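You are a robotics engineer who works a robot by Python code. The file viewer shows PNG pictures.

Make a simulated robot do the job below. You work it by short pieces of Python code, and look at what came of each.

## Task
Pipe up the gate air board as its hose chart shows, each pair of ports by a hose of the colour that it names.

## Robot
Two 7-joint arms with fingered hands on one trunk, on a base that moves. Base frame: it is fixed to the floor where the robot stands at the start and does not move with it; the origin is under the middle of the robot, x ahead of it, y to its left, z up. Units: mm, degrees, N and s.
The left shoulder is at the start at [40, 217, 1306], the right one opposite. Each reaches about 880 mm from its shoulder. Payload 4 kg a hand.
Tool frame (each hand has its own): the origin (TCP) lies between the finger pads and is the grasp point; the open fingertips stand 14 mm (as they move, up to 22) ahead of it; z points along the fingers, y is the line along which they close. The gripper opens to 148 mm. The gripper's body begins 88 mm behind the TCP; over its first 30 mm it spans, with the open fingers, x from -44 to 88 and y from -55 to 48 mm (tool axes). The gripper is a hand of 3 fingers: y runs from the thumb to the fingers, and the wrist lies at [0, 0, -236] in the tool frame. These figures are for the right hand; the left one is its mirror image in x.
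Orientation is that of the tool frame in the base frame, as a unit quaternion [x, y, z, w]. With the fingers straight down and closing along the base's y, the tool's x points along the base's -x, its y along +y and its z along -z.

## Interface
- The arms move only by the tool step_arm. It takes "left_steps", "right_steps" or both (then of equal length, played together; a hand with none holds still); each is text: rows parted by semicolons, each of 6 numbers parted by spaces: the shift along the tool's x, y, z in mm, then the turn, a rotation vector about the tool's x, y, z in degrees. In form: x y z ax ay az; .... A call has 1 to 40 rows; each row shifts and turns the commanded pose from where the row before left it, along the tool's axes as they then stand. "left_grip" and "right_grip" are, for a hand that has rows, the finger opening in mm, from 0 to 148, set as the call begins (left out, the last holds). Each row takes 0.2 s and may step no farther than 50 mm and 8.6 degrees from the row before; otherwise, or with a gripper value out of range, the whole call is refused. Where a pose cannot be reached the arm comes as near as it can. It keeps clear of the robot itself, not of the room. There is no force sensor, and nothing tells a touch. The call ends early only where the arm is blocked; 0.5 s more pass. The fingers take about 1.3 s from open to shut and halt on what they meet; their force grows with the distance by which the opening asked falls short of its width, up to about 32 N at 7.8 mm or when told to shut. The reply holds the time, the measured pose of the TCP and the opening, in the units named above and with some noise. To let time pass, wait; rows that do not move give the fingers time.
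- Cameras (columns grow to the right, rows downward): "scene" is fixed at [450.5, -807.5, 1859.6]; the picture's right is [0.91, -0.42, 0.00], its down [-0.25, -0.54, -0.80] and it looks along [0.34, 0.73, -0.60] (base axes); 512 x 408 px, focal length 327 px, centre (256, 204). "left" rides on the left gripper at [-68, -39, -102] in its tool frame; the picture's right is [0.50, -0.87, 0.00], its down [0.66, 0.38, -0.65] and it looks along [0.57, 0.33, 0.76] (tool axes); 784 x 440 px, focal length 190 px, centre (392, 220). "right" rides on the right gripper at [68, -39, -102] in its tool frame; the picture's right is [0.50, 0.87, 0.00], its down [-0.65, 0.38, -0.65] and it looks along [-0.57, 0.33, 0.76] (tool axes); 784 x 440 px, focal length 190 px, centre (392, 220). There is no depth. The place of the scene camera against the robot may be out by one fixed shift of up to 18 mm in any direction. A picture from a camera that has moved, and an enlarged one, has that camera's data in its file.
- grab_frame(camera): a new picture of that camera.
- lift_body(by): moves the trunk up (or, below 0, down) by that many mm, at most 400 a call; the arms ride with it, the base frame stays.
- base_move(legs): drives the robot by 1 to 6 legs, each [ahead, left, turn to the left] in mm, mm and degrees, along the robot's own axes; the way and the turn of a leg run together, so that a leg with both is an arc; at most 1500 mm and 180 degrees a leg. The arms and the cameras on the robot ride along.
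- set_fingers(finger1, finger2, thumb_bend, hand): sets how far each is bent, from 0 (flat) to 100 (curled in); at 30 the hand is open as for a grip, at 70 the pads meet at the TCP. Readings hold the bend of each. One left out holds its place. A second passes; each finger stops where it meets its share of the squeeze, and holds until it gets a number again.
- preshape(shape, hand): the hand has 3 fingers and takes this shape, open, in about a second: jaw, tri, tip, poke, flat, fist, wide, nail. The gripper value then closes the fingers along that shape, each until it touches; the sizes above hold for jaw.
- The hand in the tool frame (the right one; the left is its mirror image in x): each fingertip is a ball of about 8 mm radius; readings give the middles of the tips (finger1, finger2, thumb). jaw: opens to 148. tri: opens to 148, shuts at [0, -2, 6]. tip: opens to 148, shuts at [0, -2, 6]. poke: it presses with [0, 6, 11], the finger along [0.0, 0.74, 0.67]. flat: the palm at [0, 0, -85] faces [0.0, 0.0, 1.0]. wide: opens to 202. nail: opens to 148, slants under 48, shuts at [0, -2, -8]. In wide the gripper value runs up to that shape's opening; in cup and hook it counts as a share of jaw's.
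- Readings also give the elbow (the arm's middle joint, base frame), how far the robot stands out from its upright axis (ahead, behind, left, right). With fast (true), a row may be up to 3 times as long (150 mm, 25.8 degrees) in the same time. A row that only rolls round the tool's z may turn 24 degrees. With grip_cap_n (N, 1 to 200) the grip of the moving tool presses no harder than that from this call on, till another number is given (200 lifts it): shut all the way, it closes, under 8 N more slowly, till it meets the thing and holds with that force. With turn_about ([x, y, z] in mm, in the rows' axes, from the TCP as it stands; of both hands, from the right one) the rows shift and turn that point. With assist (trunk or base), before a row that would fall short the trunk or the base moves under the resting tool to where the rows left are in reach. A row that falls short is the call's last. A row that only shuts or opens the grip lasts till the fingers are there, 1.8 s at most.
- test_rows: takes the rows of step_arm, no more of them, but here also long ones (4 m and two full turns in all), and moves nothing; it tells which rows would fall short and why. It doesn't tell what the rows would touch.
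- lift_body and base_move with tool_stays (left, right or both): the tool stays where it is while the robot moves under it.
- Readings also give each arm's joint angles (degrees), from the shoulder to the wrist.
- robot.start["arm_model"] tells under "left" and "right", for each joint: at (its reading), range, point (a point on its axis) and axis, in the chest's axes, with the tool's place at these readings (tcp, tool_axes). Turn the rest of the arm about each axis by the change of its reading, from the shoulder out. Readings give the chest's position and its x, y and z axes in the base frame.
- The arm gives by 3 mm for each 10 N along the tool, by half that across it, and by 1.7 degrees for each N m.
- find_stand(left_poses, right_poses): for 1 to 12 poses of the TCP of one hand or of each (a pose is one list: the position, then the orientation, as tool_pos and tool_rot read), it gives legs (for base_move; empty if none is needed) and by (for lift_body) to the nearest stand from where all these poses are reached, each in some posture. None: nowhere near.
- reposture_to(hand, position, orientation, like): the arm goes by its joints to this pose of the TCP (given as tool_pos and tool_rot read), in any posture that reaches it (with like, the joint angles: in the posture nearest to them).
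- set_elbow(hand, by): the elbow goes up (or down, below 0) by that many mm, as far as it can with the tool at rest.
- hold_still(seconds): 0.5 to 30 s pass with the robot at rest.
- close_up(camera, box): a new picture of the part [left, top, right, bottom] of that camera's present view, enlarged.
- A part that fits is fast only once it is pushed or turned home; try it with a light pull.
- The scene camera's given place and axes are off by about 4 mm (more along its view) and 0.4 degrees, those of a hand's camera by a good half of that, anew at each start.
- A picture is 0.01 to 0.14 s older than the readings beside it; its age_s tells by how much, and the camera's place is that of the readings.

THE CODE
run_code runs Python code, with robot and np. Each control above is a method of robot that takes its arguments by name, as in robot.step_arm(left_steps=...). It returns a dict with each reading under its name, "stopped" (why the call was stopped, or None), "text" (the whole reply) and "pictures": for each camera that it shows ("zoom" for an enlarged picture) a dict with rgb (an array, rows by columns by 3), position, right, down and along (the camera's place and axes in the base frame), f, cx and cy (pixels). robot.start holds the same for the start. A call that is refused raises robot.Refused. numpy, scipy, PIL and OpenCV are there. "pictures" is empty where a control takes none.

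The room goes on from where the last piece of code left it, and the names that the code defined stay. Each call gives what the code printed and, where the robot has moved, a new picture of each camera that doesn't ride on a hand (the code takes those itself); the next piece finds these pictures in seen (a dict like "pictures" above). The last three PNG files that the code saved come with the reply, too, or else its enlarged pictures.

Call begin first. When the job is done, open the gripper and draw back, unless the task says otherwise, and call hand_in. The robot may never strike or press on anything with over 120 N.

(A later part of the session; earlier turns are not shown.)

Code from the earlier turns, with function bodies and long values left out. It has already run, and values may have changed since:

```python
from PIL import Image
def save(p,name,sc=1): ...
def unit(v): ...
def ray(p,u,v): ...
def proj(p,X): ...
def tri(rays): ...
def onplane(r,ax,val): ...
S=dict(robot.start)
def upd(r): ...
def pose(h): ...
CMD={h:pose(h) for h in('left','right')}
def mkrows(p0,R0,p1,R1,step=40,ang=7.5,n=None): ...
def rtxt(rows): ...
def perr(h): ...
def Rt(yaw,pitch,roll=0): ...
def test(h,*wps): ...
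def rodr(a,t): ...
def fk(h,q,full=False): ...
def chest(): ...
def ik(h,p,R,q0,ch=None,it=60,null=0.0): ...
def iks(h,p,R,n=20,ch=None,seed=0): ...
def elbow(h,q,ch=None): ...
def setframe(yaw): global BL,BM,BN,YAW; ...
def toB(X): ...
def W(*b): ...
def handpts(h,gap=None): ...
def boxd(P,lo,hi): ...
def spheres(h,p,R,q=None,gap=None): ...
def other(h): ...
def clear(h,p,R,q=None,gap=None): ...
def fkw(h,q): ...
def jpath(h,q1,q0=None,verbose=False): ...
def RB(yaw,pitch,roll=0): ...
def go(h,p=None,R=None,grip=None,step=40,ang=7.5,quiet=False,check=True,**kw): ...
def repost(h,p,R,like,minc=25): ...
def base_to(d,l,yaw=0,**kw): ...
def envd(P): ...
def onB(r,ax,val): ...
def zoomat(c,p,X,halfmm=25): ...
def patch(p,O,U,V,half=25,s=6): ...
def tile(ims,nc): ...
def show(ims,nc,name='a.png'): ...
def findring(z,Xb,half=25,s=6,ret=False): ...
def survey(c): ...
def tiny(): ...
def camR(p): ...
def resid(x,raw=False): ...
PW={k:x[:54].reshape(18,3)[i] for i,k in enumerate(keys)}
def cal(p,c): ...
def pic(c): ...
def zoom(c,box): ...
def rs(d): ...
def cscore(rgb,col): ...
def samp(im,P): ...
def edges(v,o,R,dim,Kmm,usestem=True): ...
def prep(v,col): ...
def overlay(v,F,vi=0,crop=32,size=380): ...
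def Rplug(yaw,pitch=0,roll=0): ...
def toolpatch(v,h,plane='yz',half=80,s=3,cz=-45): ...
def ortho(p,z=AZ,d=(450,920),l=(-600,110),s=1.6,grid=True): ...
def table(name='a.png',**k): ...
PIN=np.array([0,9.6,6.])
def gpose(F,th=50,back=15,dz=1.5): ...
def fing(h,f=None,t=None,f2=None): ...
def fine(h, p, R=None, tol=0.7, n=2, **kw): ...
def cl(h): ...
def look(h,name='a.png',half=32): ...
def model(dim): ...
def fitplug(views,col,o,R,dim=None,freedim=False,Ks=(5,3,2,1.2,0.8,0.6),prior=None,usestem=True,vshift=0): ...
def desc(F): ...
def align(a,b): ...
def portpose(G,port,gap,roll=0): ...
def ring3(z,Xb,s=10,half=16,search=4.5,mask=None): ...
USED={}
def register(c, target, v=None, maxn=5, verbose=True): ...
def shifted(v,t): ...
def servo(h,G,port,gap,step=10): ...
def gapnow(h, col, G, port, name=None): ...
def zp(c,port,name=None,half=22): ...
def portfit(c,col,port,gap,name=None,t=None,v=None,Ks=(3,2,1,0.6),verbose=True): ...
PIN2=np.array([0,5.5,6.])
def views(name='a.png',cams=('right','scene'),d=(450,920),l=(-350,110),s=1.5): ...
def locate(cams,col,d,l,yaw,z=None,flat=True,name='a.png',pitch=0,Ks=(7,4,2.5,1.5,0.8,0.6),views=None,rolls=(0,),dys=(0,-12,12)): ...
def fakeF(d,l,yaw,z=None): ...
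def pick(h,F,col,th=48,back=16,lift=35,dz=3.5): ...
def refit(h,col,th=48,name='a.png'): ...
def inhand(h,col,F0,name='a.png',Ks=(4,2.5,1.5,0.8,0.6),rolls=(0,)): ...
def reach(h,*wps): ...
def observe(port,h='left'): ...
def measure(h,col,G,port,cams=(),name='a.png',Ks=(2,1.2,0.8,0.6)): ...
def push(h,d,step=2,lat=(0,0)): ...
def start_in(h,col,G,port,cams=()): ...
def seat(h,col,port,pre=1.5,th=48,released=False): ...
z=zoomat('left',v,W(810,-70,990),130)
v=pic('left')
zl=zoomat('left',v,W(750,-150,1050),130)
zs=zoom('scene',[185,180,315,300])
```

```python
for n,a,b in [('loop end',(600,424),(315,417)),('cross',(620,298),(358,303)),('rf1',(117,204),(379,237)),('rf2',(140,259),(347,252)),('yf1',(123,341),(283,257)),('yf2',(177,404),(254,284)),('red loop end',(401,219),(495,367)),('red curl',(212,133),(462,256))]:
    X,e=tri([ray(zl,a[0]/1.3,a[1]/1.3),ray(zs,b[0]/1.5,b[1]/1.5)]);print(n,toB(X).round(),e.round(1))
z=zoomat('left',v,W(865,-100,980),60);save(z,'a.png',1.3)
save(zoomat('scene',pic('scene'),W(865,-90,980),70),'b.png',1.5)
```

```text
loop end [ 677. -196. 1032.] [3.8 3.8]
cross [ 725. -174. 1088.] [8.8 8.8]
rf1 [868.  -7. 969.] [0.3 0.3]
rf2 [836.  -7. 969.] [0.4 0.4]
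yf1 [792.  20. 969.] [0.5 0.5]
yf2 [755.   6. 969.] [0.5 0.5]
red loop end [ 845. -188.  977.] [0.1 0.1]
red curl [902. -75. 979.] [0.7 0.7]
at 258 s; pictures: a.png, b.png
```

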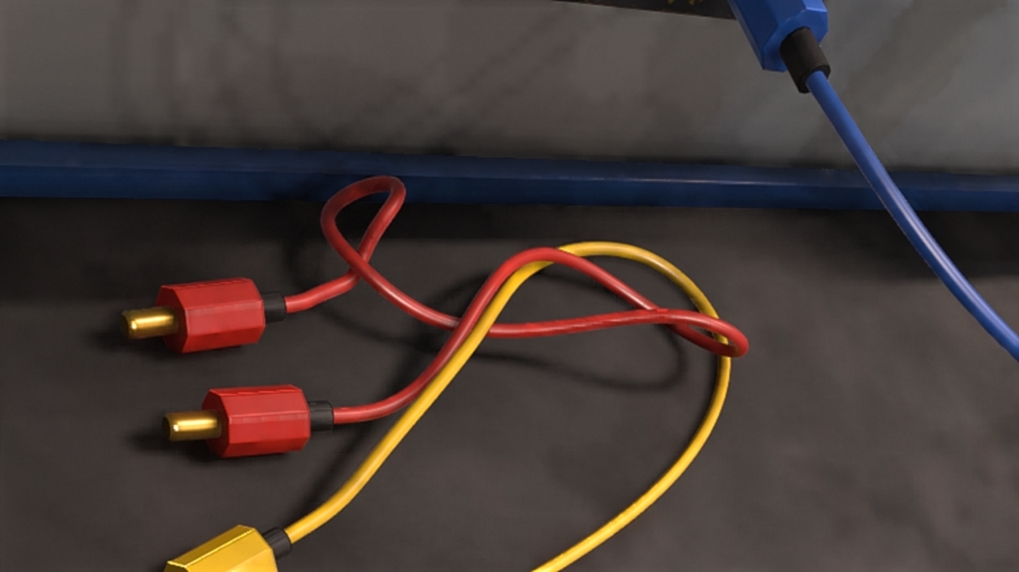

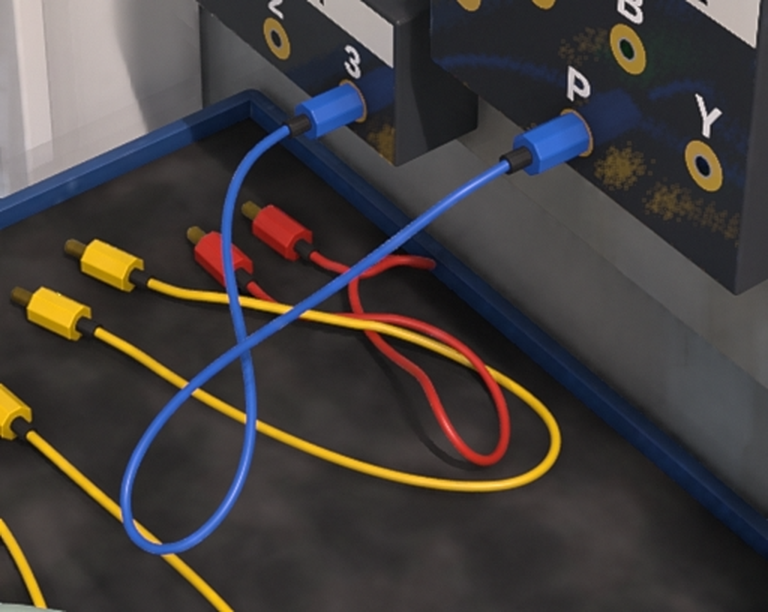

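```python
def handpts(h,gap=None):
    sx=1 if h=='right' else -1;tips=np.array(S[h+'_fingertips'])
    pts=[[0,0,-110,48],[0,0,-170,45],[0,0,-236,50],[68*sx,-39,-108,20]]
    for t in tips:
        if t is tips[2] or abs(t[0])<3:
            d=np.array([0,-1.]);r=-t[1]
        else: d=np.array([.866*np.sign(t[0]),.5]);r=np.hypot(t[0],t[1])
        rk=25 if t[2]<-25 else 46+max(0,r-17)*0.35
        pts+=[[*t,9],[*(d*rk),-40,10],[*(d*37),-85,11]]
    return np.array(pts,float)
def gpose(F,th=50,back=15,dz=None,ztip=968.):
    a=F['R'][:,0];yaw=np.degrees(np.arctan2(a[1],a[0]));R=Rt(yaw,th);c=F['o']-back*a
    p=c-R@PIN;p[2]=ztip-(R@[0,12.2,6])[2]
    return p,R
go('left',W(620,100,1200),RB(-20,50,0),quiet=True)
upd(robot.set_fingers(hand='left',finger1=55,finger2=55,thumb_bend=100));fing('left',61)
p,R=gpose(fakeF(752,18,105),th=88,ztip=970.5);print(clear('left',p,R).round())
print(test('left',(W(650,60,1150),RB(45,75)),(p+[0,0,60],R),(p,R),(W(520,20,1020),RB(150,88)),(W(510,-150,1020),RB(180,88))).split('\n')[0])
print(test('left',(W(650,60,1150),RB(45,75)),(p+[0,0,60],R),(p,R),(W(520,20,1020),RB(105,88))).split('\n')[0])
print(S['left_joint angles'])
```

```text
fingers [61.0, 61.0, 100.0] [[-20.7, 12.7, 6.3], [21.1, 13.1, 5.8], [0.3, 28.1, -38.4]] 
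[  3.  26.  44.  64. 635. 465.]
left hand would fall short: row 3, 4, 5 (row 3: the arm is stretched; short by 20.0 mm and 0.0 degrees; another posture of the arm reaches the last pose; with assist the robot looks for a place from which the rows are in reach)
left hand would fall short: row 3 (row 3: the arm is stretched; short by 20.0 mm and 0.0 degrees; another posture of the arm reaches the last pose; with assist the robot looks for a place from which the rows are in reach)
[84.3, 37.9, -66.0, 128.3, -155.3, 113.6, 26.1]
at 263 s; pictures: scene
```

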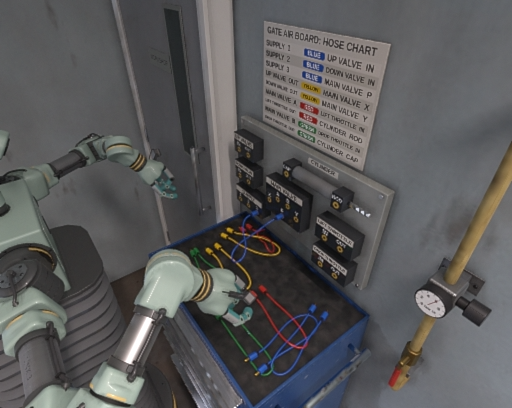

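```python
base_to(110,-150)
print(test('left',(W(650,40,1150),RB(45,75)),(p+[0,0,60],R),(p,R),(W(520,20,1020),RB(150,88)),(W(510,-150,1020),RB(165,88))).split('\n')[0])
go('left',W(650,40,1150),RB(45,75));go('left',p+[0,0,45],R);print(S['left_joint angles'],cl('left'))
F=locate(['left'],'yellow',752,18,105,z=968.5)
```

```text
base [ 111.8  -148.65] 0.1525751881064057 None
left hand would fall short: row 5 (row 5: joint 5, 7 at its end (1 is at the shoulder); short by 137.0 mm and 12.0 degrees; another posture of the arm reaches the last pose; with assist the robot looks for a place from which the rows are in reach)
left at [ 627.6  176.2 1151. ] err [ 1.19 -1.87  1.  ] [ 0.04 -0.18  0.05] gap 36.3
left at [ 733.7  172.7 1021.9] err [ 0.36 -0.7  -0.02] [ 0.12  0.02 -0.16] gap 36.8
[81.2, 16.4, -79.1, 52.6, -140.4, 113.3, 102.9] [ 48.  71.  42.  61. 632. 559.]
o=[749.91  19.35 966.96] yaw=110.4 pitch=-2.4 roll=-6.3 n=[94] ns=[36] rms=0.08 med=0.05 inl 89
at 271 s; pictures: scene, a.png
```

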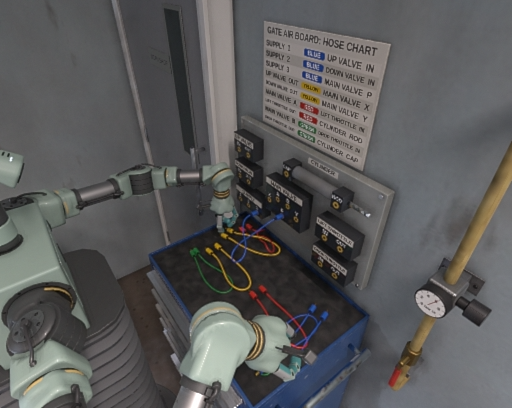

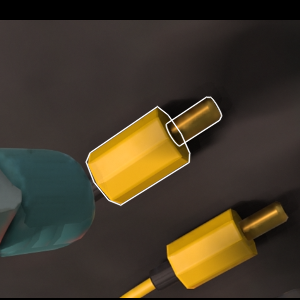

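```python
def grab(h,F,th=48,back=16,ztip=968.,lift=35):
    p,R=gpose(F,th=th,back=back,ztip=ztip)
    go(h,p-11*R[:,2],R,step=15,quiet=True);e=perr(h)[0];e[2]=0
    go(h,p-e*0.7,R,step=6,quiet=True);print('at grasp',toB(pose(h)[0]-p),end=' ')
    upd(robot.set_fingers(hand=h,finger1=75,finger2=75));t=np.array(S[h+'_fingertips'][:2]);w=np.linalg.norm(t[0]-t[1]);print('pinch width',w.round(1),t.mean(0))
    if w<21: raise RuntimeError('pinch missed')
    go(h,CMD[h][0]+[0,0,lift],step=10,quiet=True)
def pick(h,F,col,th=48,back=16,lift=35):
    grab(h,F,th,back,lift=lift);return refit(h,col,th)
grab('left',F,th=88,back=13,ztip=970,lift=35)
go('left',W(600,40,1015),RB(135,88),step=15,ang=4)
table(l=(-400,110))
```

```text
at grasp [ 0.58 -0.26 -0.62] pinch width 25.7 [-0.35  2.6   4.55]
left at [ 578.2  165.1 1014.7] err [ 0.63 -2.28 -0.3 ] [ 0.04 -0.16  0.04] gap 37.7
at 279 s; pictures: scene, a.png
```

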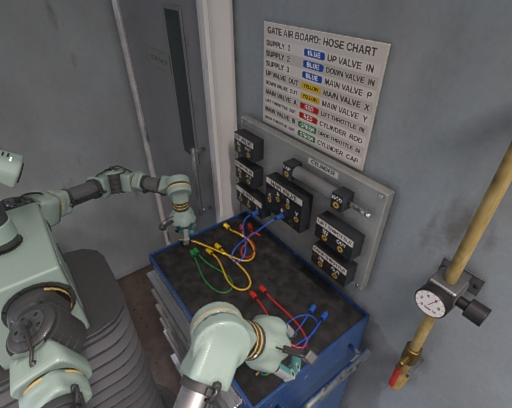

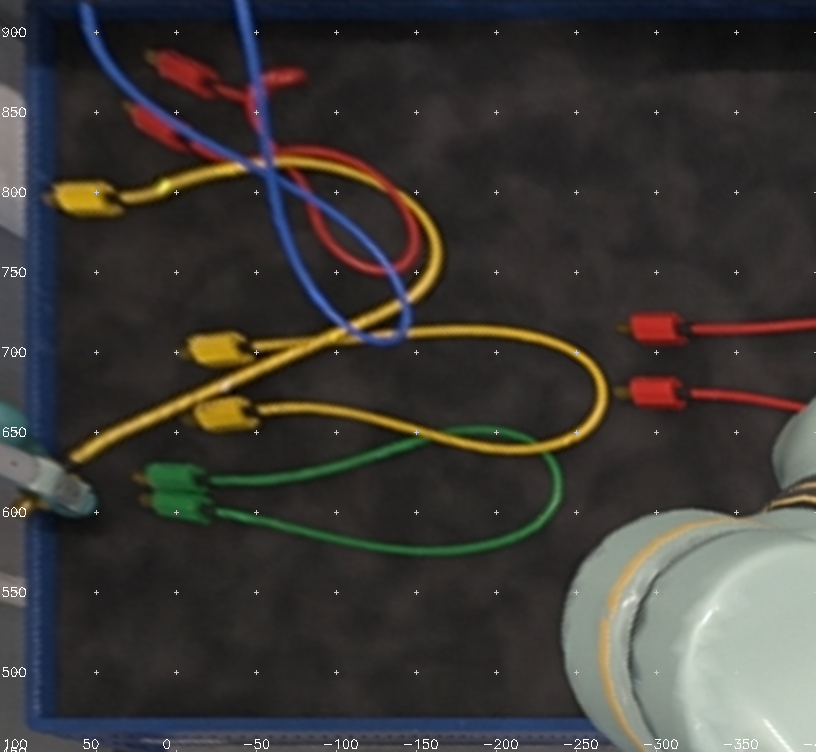

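```python
go('left',W(510,0,1030),RB(155,85),step=15,ang=4);print(S['left_joint angles'])
print(test('left',(W(500,-150,1040),RB(155,80))).split('\n')[0])
table(l=(-400,110),s=1.3)
```

```text
left at [ 498.7  105.8 1031. ] err [ 0.5  -3.26  1.  ] [ 0.08 -0.12 -0.03] gap 37.7
[63.6, 33.0, -62.9, 120.0, -161.6, 149.7, 173.9]
left hand would fall short: row 1 (row 1: joint 5, 7 at its end (1 is at the shoulder); short by 133.0 mm and 5.0 degrees; another posture of the arm reaches the last pose; with assist the robot looks for a place from which the rows are in reach)
at 281 s; pictures: scene, a.png
```

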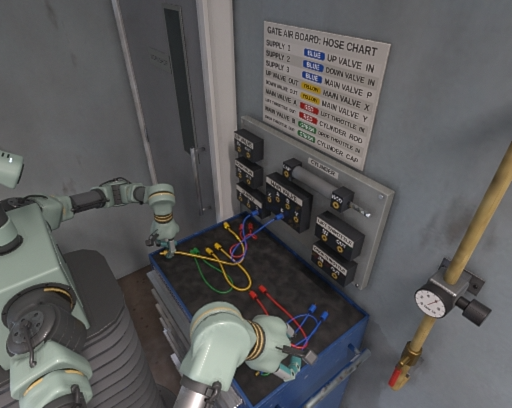

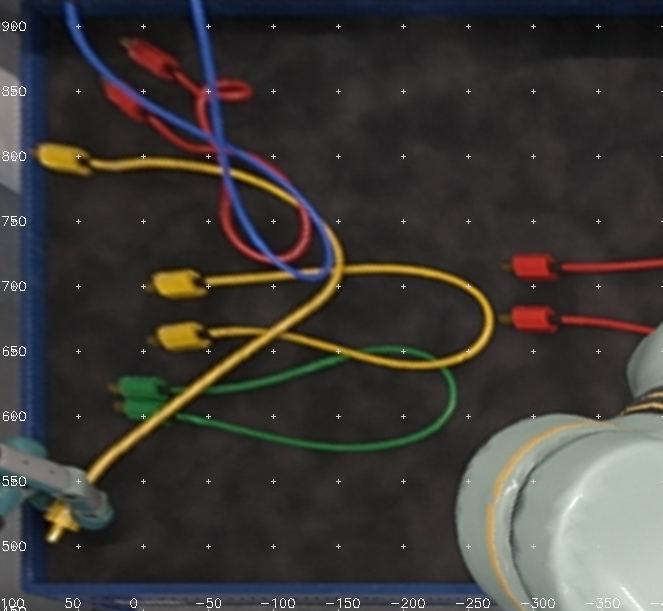

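```python
for yaw,pit in [(120,88),(100,88),(130,100),(110,100)]:
    print(yaw,pit,test('left',(W(520,-100,1050),RB(yaw,pit)),(W(520,-260,1050),RB(yaw,pit))).split('\n')[0],clear('left',W(520,-260,1050),RB(yaw,pit)).round())
```

```text
120 88 every row is in reach [ 78. 101. 273. 313. 441. 261.]
100 88 every row is in reach [ 78. 101. 276. 317. 442. 260.]
130 100 left hand would fall short: row 2 (row 2: joint 5, 7 at its end (1 is at the shoulder); short by 51.0 mm and 1.0 degrees; another posture of the arm reaches the last pose; with assist the robot looks for a place from which the rows are in reach) [ 79. 102. 279. 319. 468. 297.]
110 100 every row is in reach [ 79. 102. 277. 317. 467. 302.]
at 281 s; pictures: scene
```

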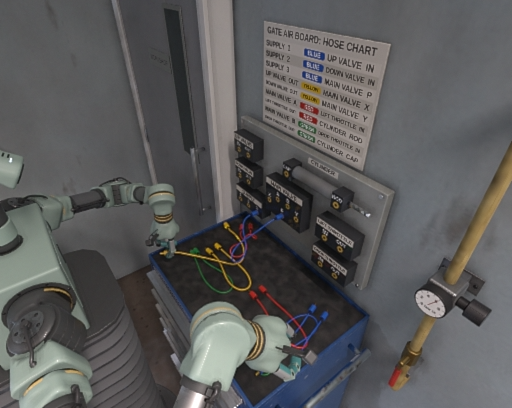

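```python
go('left',W(520,-100,1045),RB(130,88),step=15,ang=4);go('left',W(515,-280,1045),RB(125,88),step=15,ang=4);print(S['left_joint angles'])
table(l=(-500,110),s=1.3);save(zoom('scene',[175,200,305,310]),'b.png',1.3)
```

```text
left at [ 530.5   10.9 1045.4] err [ 1.14 -2.61  0.4 ] [ 0.33 -0.06  0.01] gap 37.8
left at [ 563.6 -164.7 1046. ] err [ 0.64 -1.3   1.  ] [-0.01 -0.26  0.09] gap 37.0
[75.0, -7.9, -76.5, 89.0, -155.1, 134.8, 168.1]
at 287 s; pictures: scene, a.png, b.png
```

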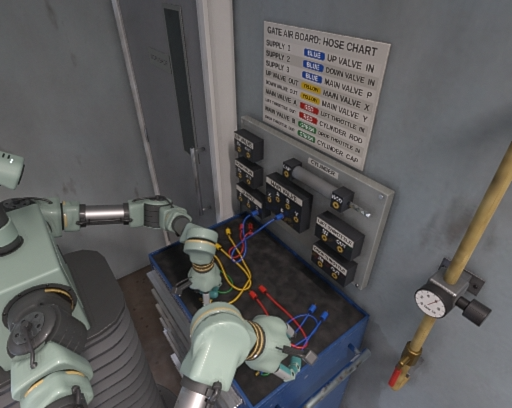

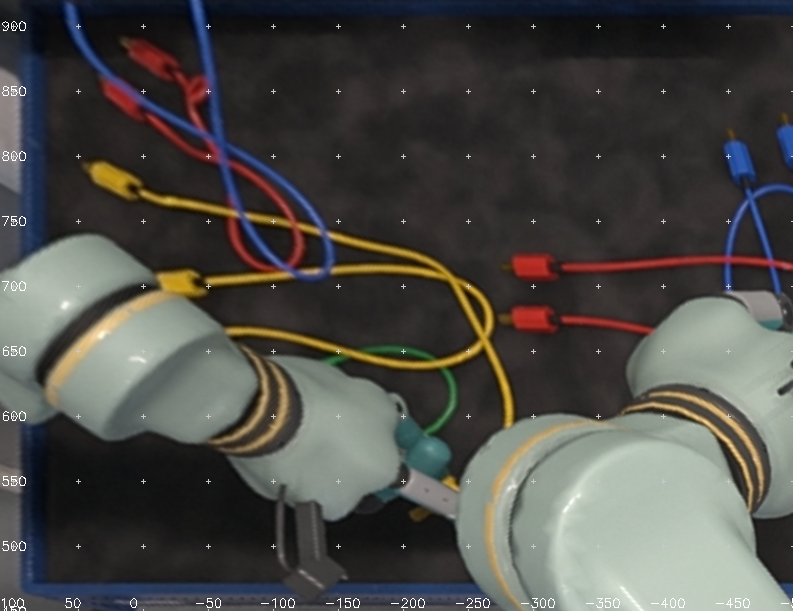

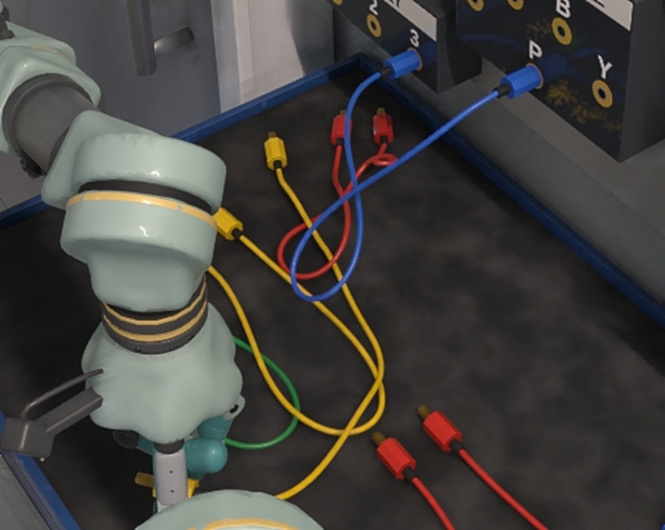

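```python
go('right',W(520,-560,1300),RB(0,50))
print(cl('left'),cl('right'),S['stands out'])
base_to(100,-320);print(cl('left'),cl('right'),toB(pose('left')[0]))
save(zoom('scene',[175,200,305,310]),'b.png',1.3)
```

```text
right at [ 628.  -438.4 1298.5] err [ 0.28 -2.55 -1.5 ] [0.09 0.25 0.14] gap 36.8
[ 74.  97. 278. 276. 426. 173.] [319. 342. 328. 367. 283. 173.] [475.0, 276.0, 276.0, 652.0]
base [  96.31 -318.56] 0.25257518810640534 None
[ 74.  97. 290. 330. 310. 174.] [345. 346. 386. 377. 277. 174.] [ 503.03 -449.87 1046.4 ]
at 294 s; pictures: scene, b.png
```

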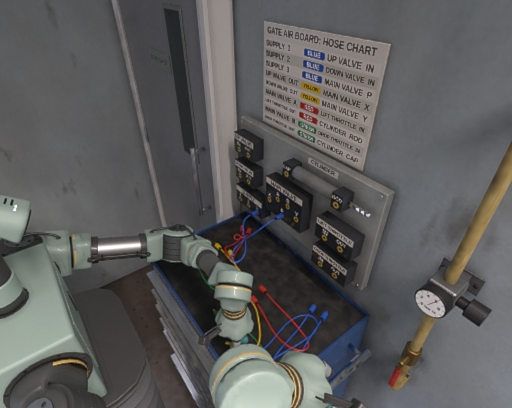

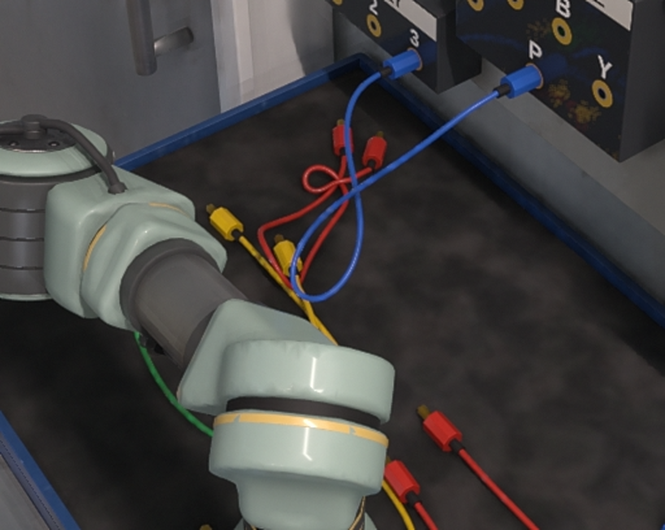

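```python
save(zoom('scene',[205,212,290,280]),'a.png',1.6);table('b.png',l=(-300,110),d=(600,920),s=1.6)
```

```text
at 294 s; pictures: a.png, b.png
```

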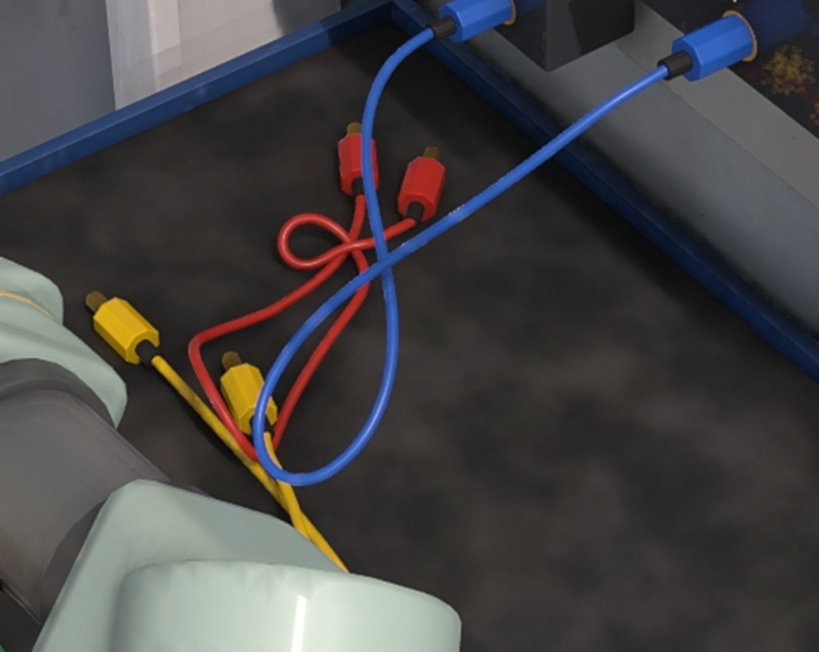

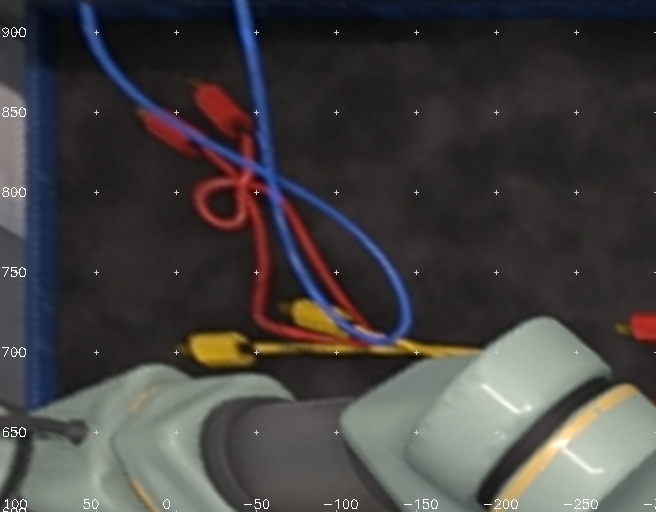

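```python
base_to(96,-400)
go('left',CMD['left'][0]+[0,0,60],step=15)
print(cl('left'),cl('right'),toB(pose('left')[0]))
save(zoom('scene',[195,215,305,310]),'a.png',1.6)
```

```text
base [ 102.86 -401.79] 0.25257518810640534 None
left at [ 603.9 -414.  1105.9] err [-1.  -1.8 -0.5] [ 0.15 -0.06 -0.15] gap 37.4
[134. 157. 291. 332. 266. 173.] [380. 361. 433. 379. 279. 173.] [ 501.4  -533.56 1105.9 ]
at 299 s; pictures: scene, a.png
```

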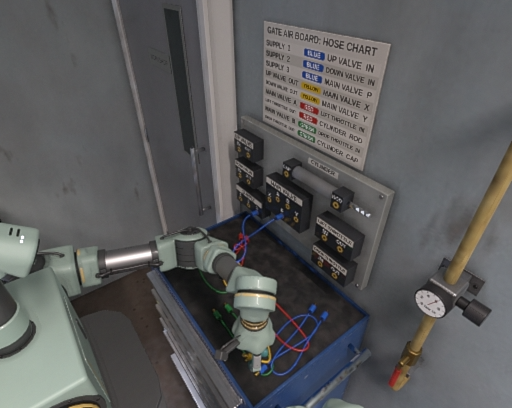

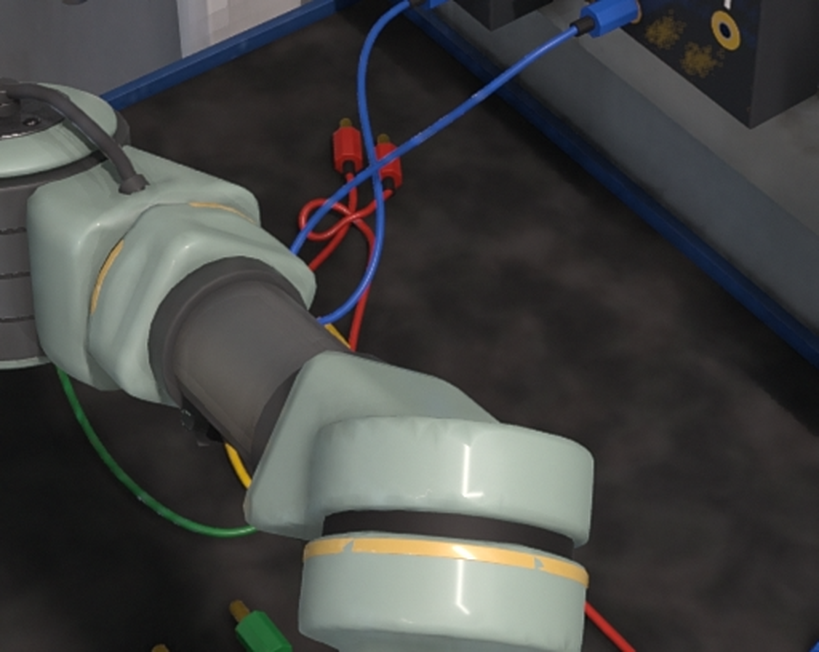

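```python
v=pic('left');save(v,'a.png');z=zoomat('left',v,W(700,-150,970),110)
if z is not None: save(z,'b.png',1.4)
v=pic('right');z=zoomat('right',v,W(700,-150,970),110)
if z is not None: save(z,'c.png',1.4)
```

```text
at 299 s; pictures: a.png, b.png, c.png
```

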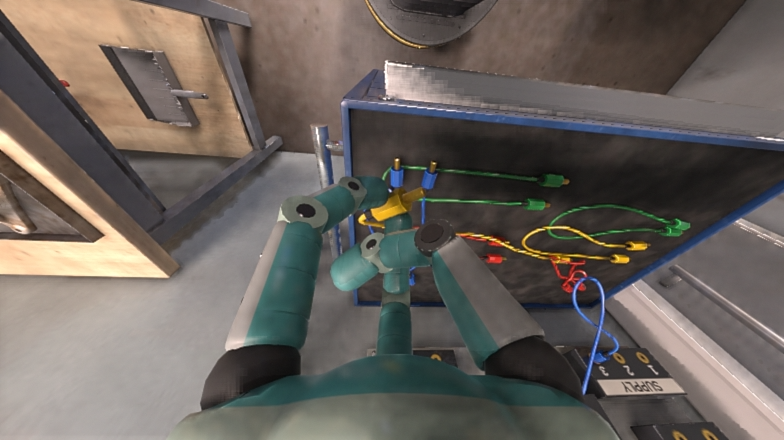

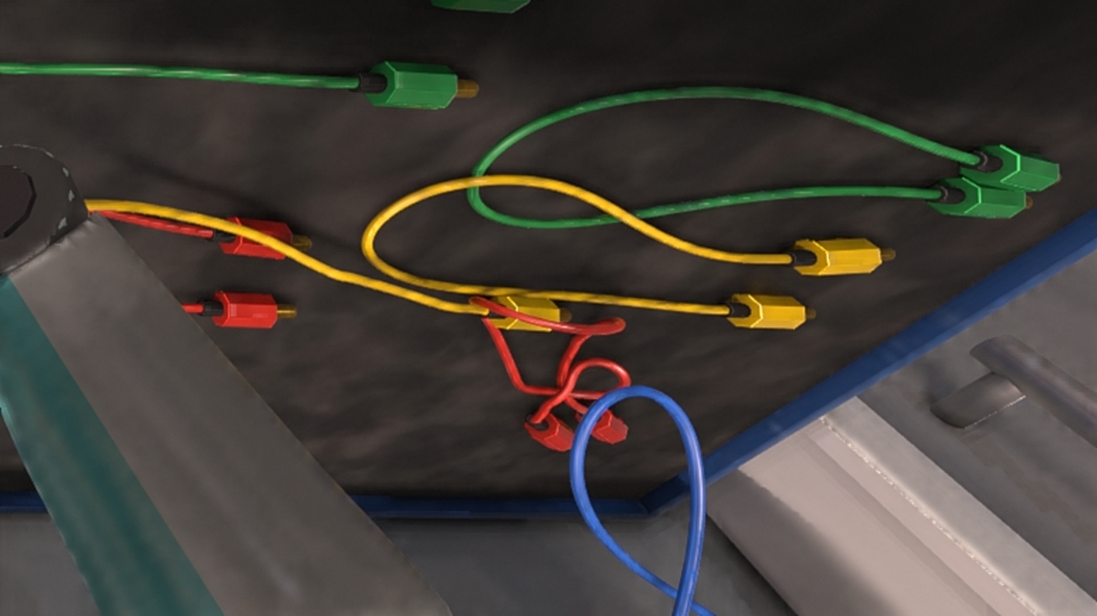

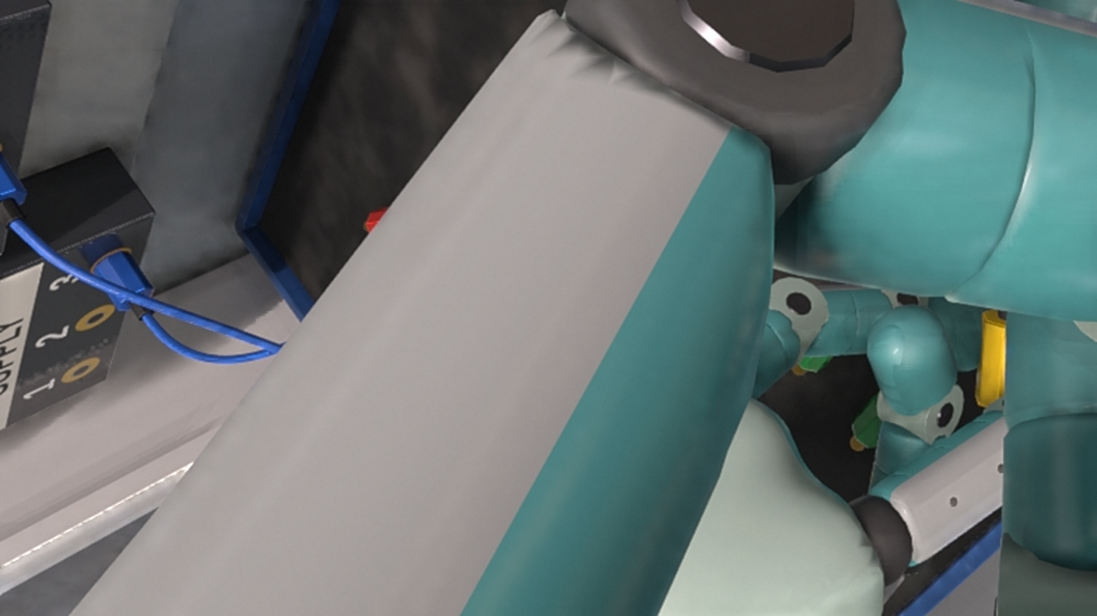

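```python
go('left',W(510,-480,1220),RB(90,75),step=20,ang=5)
base_to(100,-220)
print(test('left',(W(570,-250,1350),RB(20,45)),(W(580,-220,1540),RB(0,30))).split('\n')[0])
go('left',W(570,-250,1350),RB(20,45),step=20,ang=5)
go('left',W(575,-240,1450),RB(10,35),step=15,ang=5)
print(S['left_joint angles'],cl('left'))
save(zoom('scene',[165,170,315,310]),'a.png',1.6)
```

```text
left at [ 600.1 -361.1 1217.8] err [-0.75 -1.26 -2.2 ] [ 0.15 -0.11  0.02] gap 37.2
base [  96.61 -222.71] 0.1525751881064057 None
every row is in reach
left at [ 608.9 -120.2 1350.4] err [-1.38  2.13  0.4 ] [-0.24 -0.19 -0.1 ] gap 37.1
left at [ 614.7 -109.4 1451.2] err [1.68 2.09 1.2 ] [-0.03 -0.2  -0.14] gap 37.5
[141.1, 7.5, -92.3, 102.4, -133.3, 118.0, 61.1] [477. 481. 262. 299. 458. 270.]
at 312 s; pictures: scene, a.png
```

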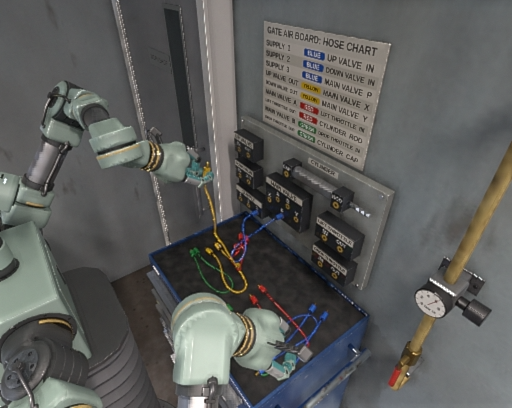

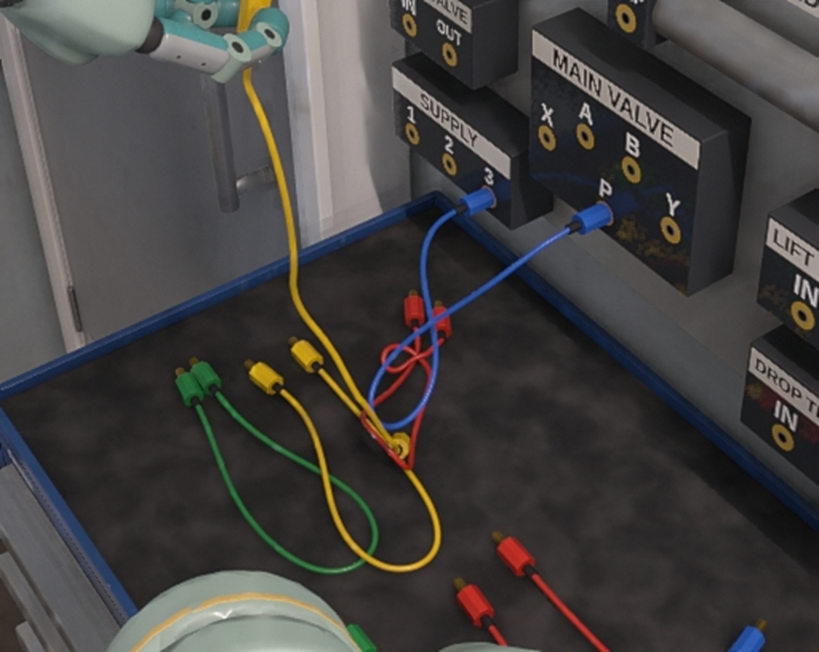

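```python
go('left',W(545,-200,1520),RB(10,30),step=12,ang=5)
save(zoom('scene',[170,190,300,310]),'a.png',1.6)
```

```text
left at [ 574.7  -76.2 1521.3] err [-0.46  2.63  1.3 ] [-0.21  0.07 -0.34] gap 37.2
at 315 s; pictures: scene, a.png
```

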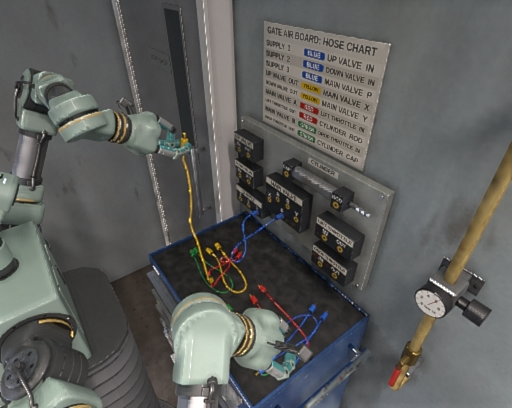

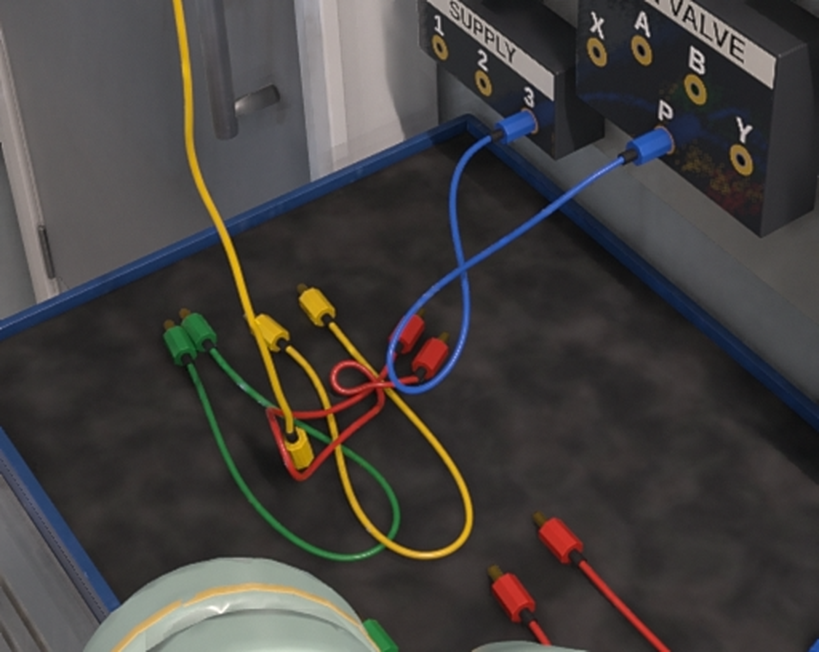

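```python
go('left',W(470,-170,1505),RB(10,30),step=8,ang=5)
a=zoom('scene',[160,200,290,320])
go('left',W(500,-170,1570),RB(10,25),step=10,ang=5)
b=zoom('scene',[160,200,290,320]);show([a['rgb'],b['rgb']],2);print(S['left_joint angles'])
```

```text
left at [ 496.2  -63.2 1505. ] err [0.72 2.36 0.  ] [-0.21  0.07 -0.34] gap 37.2
left at [ 524.   -57.4 1569.9] err [-0.79  1.75 -0.1 ] [ 0.01  0.   -0.21] gap 37.3
[158.2, 17.8, -90.4, 106.3, -129.0, 121.8, 50.7]
at 324 s; pictures: scene, a.png
```

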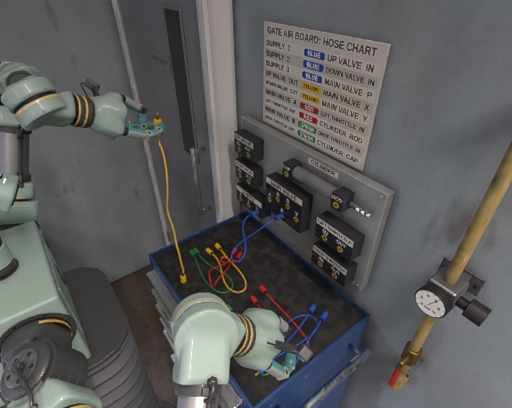

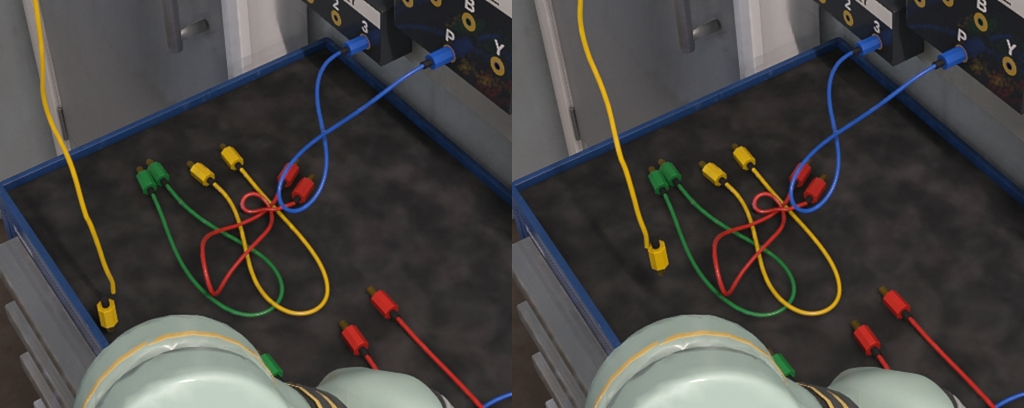

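```python
base_to(100,-330)
wps=[(W(505,-390,1550),RB(-10,25)),(W(505,-385,1490),RB(0,30)),(W(505,-240,1400),RB(30,45)),(W(510,-70,1200),RB(70,70)),(W(520,15,1020),RB(90,86))]
print(test('left',*wps).split('\n')[0]);print([clear('left',*w).min().round() for w in wps])
go('left',*wps[0],step=10);upd(robot.hold_still(seconds=2))
v=pic('right');z=zoom('scene',[150,230,330,408]);save(z,'a.png')
```

```text
base [  96.89 -331.79] 0.352575188106405 None
every row is in reach
[np.float64(274.0), np.float64(261.0), np.float64(319.0), np.float64(226.0), np.float64(47.0)]
left at [ 576.3 -276.1 1550.8] err [-0.42 -3.11  0.8 ] [-0.04  0.   -0.17] gap 37.3
at 337 s; pictures: scene, a.png
```

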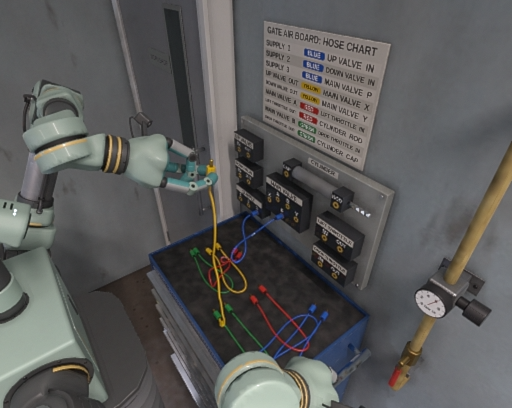

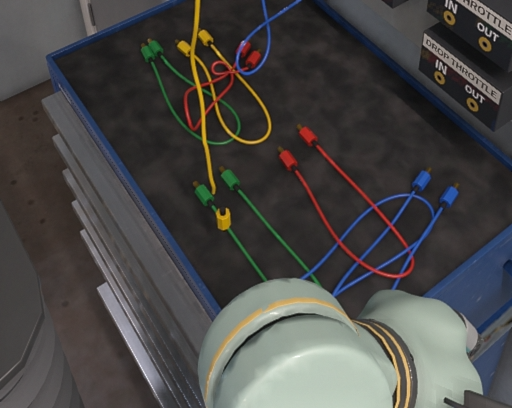

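```python
for zz in (1000,1030,1060): print(onB(ray(z,223,218),2,zz).round())
v=pic('left');zl=zoomat('left',v,W(505,-390,1030),90);save(zl,'a.png')
```

```text
[ 529. -362. 1000.]
[ 519. -380. 1030.]
[ 510. -398. 1060.]
at 340 s; pictures: a.png
```

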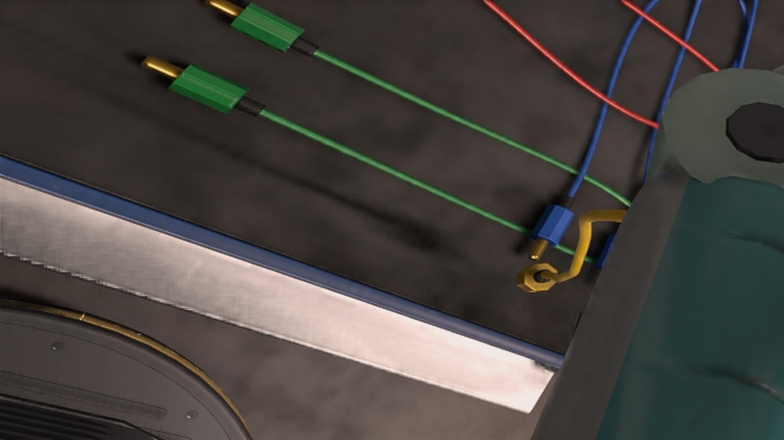

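```python
X,e=tri([ray(z,223,218),ray(zl,537,277)]);print(toB(X),e)
go('left',W(497,-380,1480),RB(0,30),step=8,quiet=True)
for w in [(W(500,-240,1390),RB(30,45)),(W(510,-70,1200),RB(70,70)),(W(525,15,1020),RB(90,86))]: go('left',*w,step=15,ang=4,quiet=True)
G=refit('left','yellow',th=88,name='b.png')
table(s=1.3)
```

```text
[ 492.49 -439.66 1129.49] [3.8 3.8]
inhand th=104.2 side=-2.4 back=14.8 dx=0.5 tips above axis=5.8 ot=[ -0.14 -11.86   7.44] n=[67] ns=[31] inl=64 med=0.05
at 357 s; pictures: scene, b.png, a.png
```

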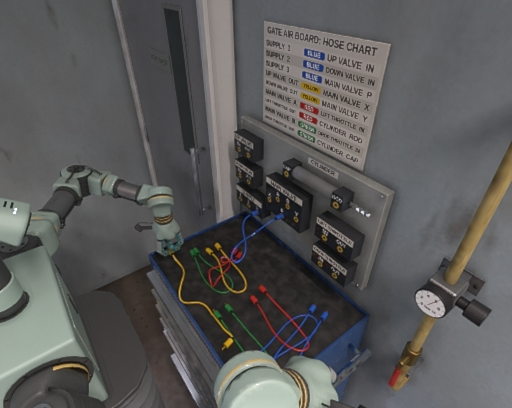

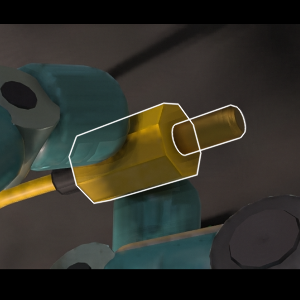

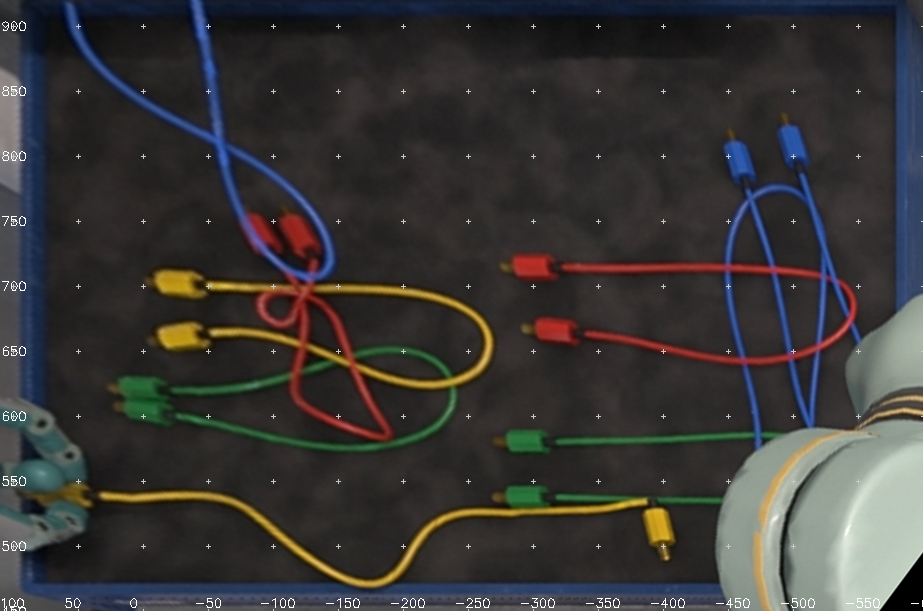

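```python
def place(h,G,d,l,yaw,zc=969.5):
    a=G['Rt'][:,0];th=np.degrees(np.arctan2(-a[1],a[2]));R=RB(yaw,th);p=W(d,l,zc)-R@G['ot']
    zt=(p+R@[0,12.2,6])[2]
    if zt<969: p[2]+=969-zt
    go(h,p+[0,0,20],R,step=15,ang=4,quiet=True);go(h,p,R,step=6,quiet=True)
    upd(robot.set_fingers(hand=h,finger1=61,finger2=61));go(h,p+[0,0,45],step=12,quiet=True)
place('left',G,530,35,90)
go('left',W(560,-20,1130),RB(50,60))
save(pic('left'),'a.png');table('b.png',l=(-300,110),d=(450,820),s=1.6)
```

```text
left at [ 552.4   98.3 1131.2] err [ 1.08 -1.91  1.2 ] [ 0.01 -0.27  0.03] gap 36.7
at 366 s; pictures: scene, a.png, b.png
```

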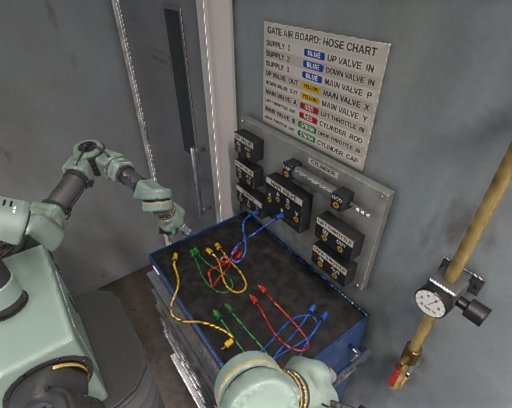

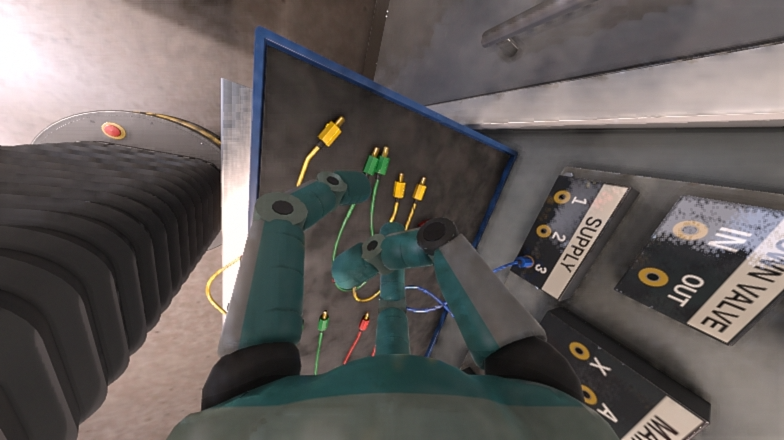

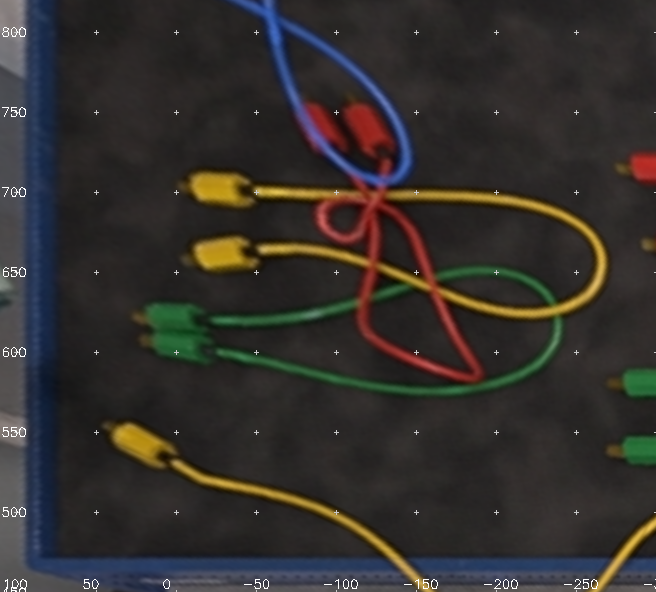

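```python
go('left',W(560,60,1250),RB(-10,45),quiet=True)
go('right',W(600,-560,1180),RB(0,55));go('right',W(660,-530,1100),RB(0,65))
v=pic('right');print(toB(v['position']))
go('right',W(640,-600,1150),RB(-20,70,-30))
v=pic('right');z=zoomat('right',v,W(680,-500,965),150);save(z,'a.png',2)
```

```text
right at [ 707.8 -420.1 1177.2] err [ 1.93 -1.36 -2.8 ] [ 0.18 -0.25  0.13] gap 36.5
right at [ 761.5 -377.8 1099.5] err [ 3.43 -1.19 -0.5 ] [-0.08 -0.16  0.11] gap 36.5
[ 657.34 -600.15 1204.22]
right at [ 756.5 -451.  1149.6] err [ 3.   -1.74 -0.4 ] [ 0.1  -0.05 -0.39] gap 36.5
at 374 s; pictures: scene, a.png
```

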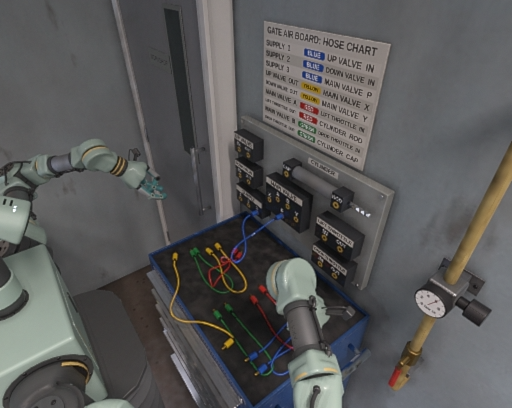

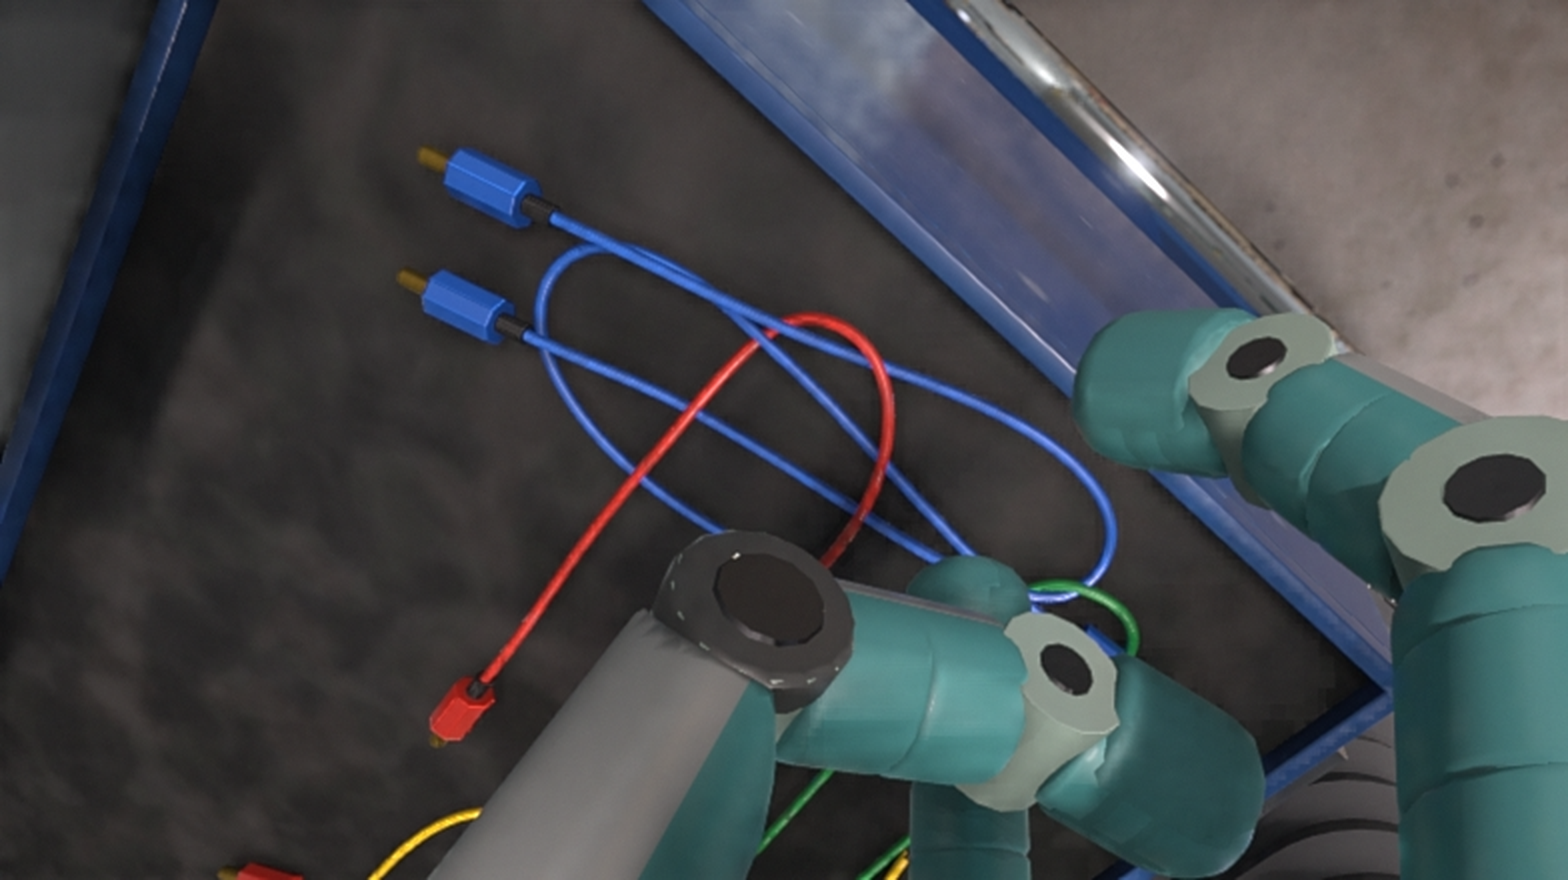

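```python
a=zoomat('right',v,W(715,-520,963),45)
go('right',W(570,-620,1090),RB(-20,70,-30))
v=pic('right');b=zoomat('right',v,W(575,-510,963),60)
Image.fromarray(np.hstack([ortho(a,z=963,d=(640,800),l=(-580,-440),s=4.5),ortho(b,z=963,d=(500,660),l=(-580,-440),s=4.5)])).save('a.png');save(b,'b.png',1.5)
```

```text
right at [ 692.1 -485.9 1089.5] err [ 2.7  -2.13 -0.5 ] [ 0.11 -0.22 -0.28] gap 36.7
at 375 s; pictures: scene, a.png, b.png
```

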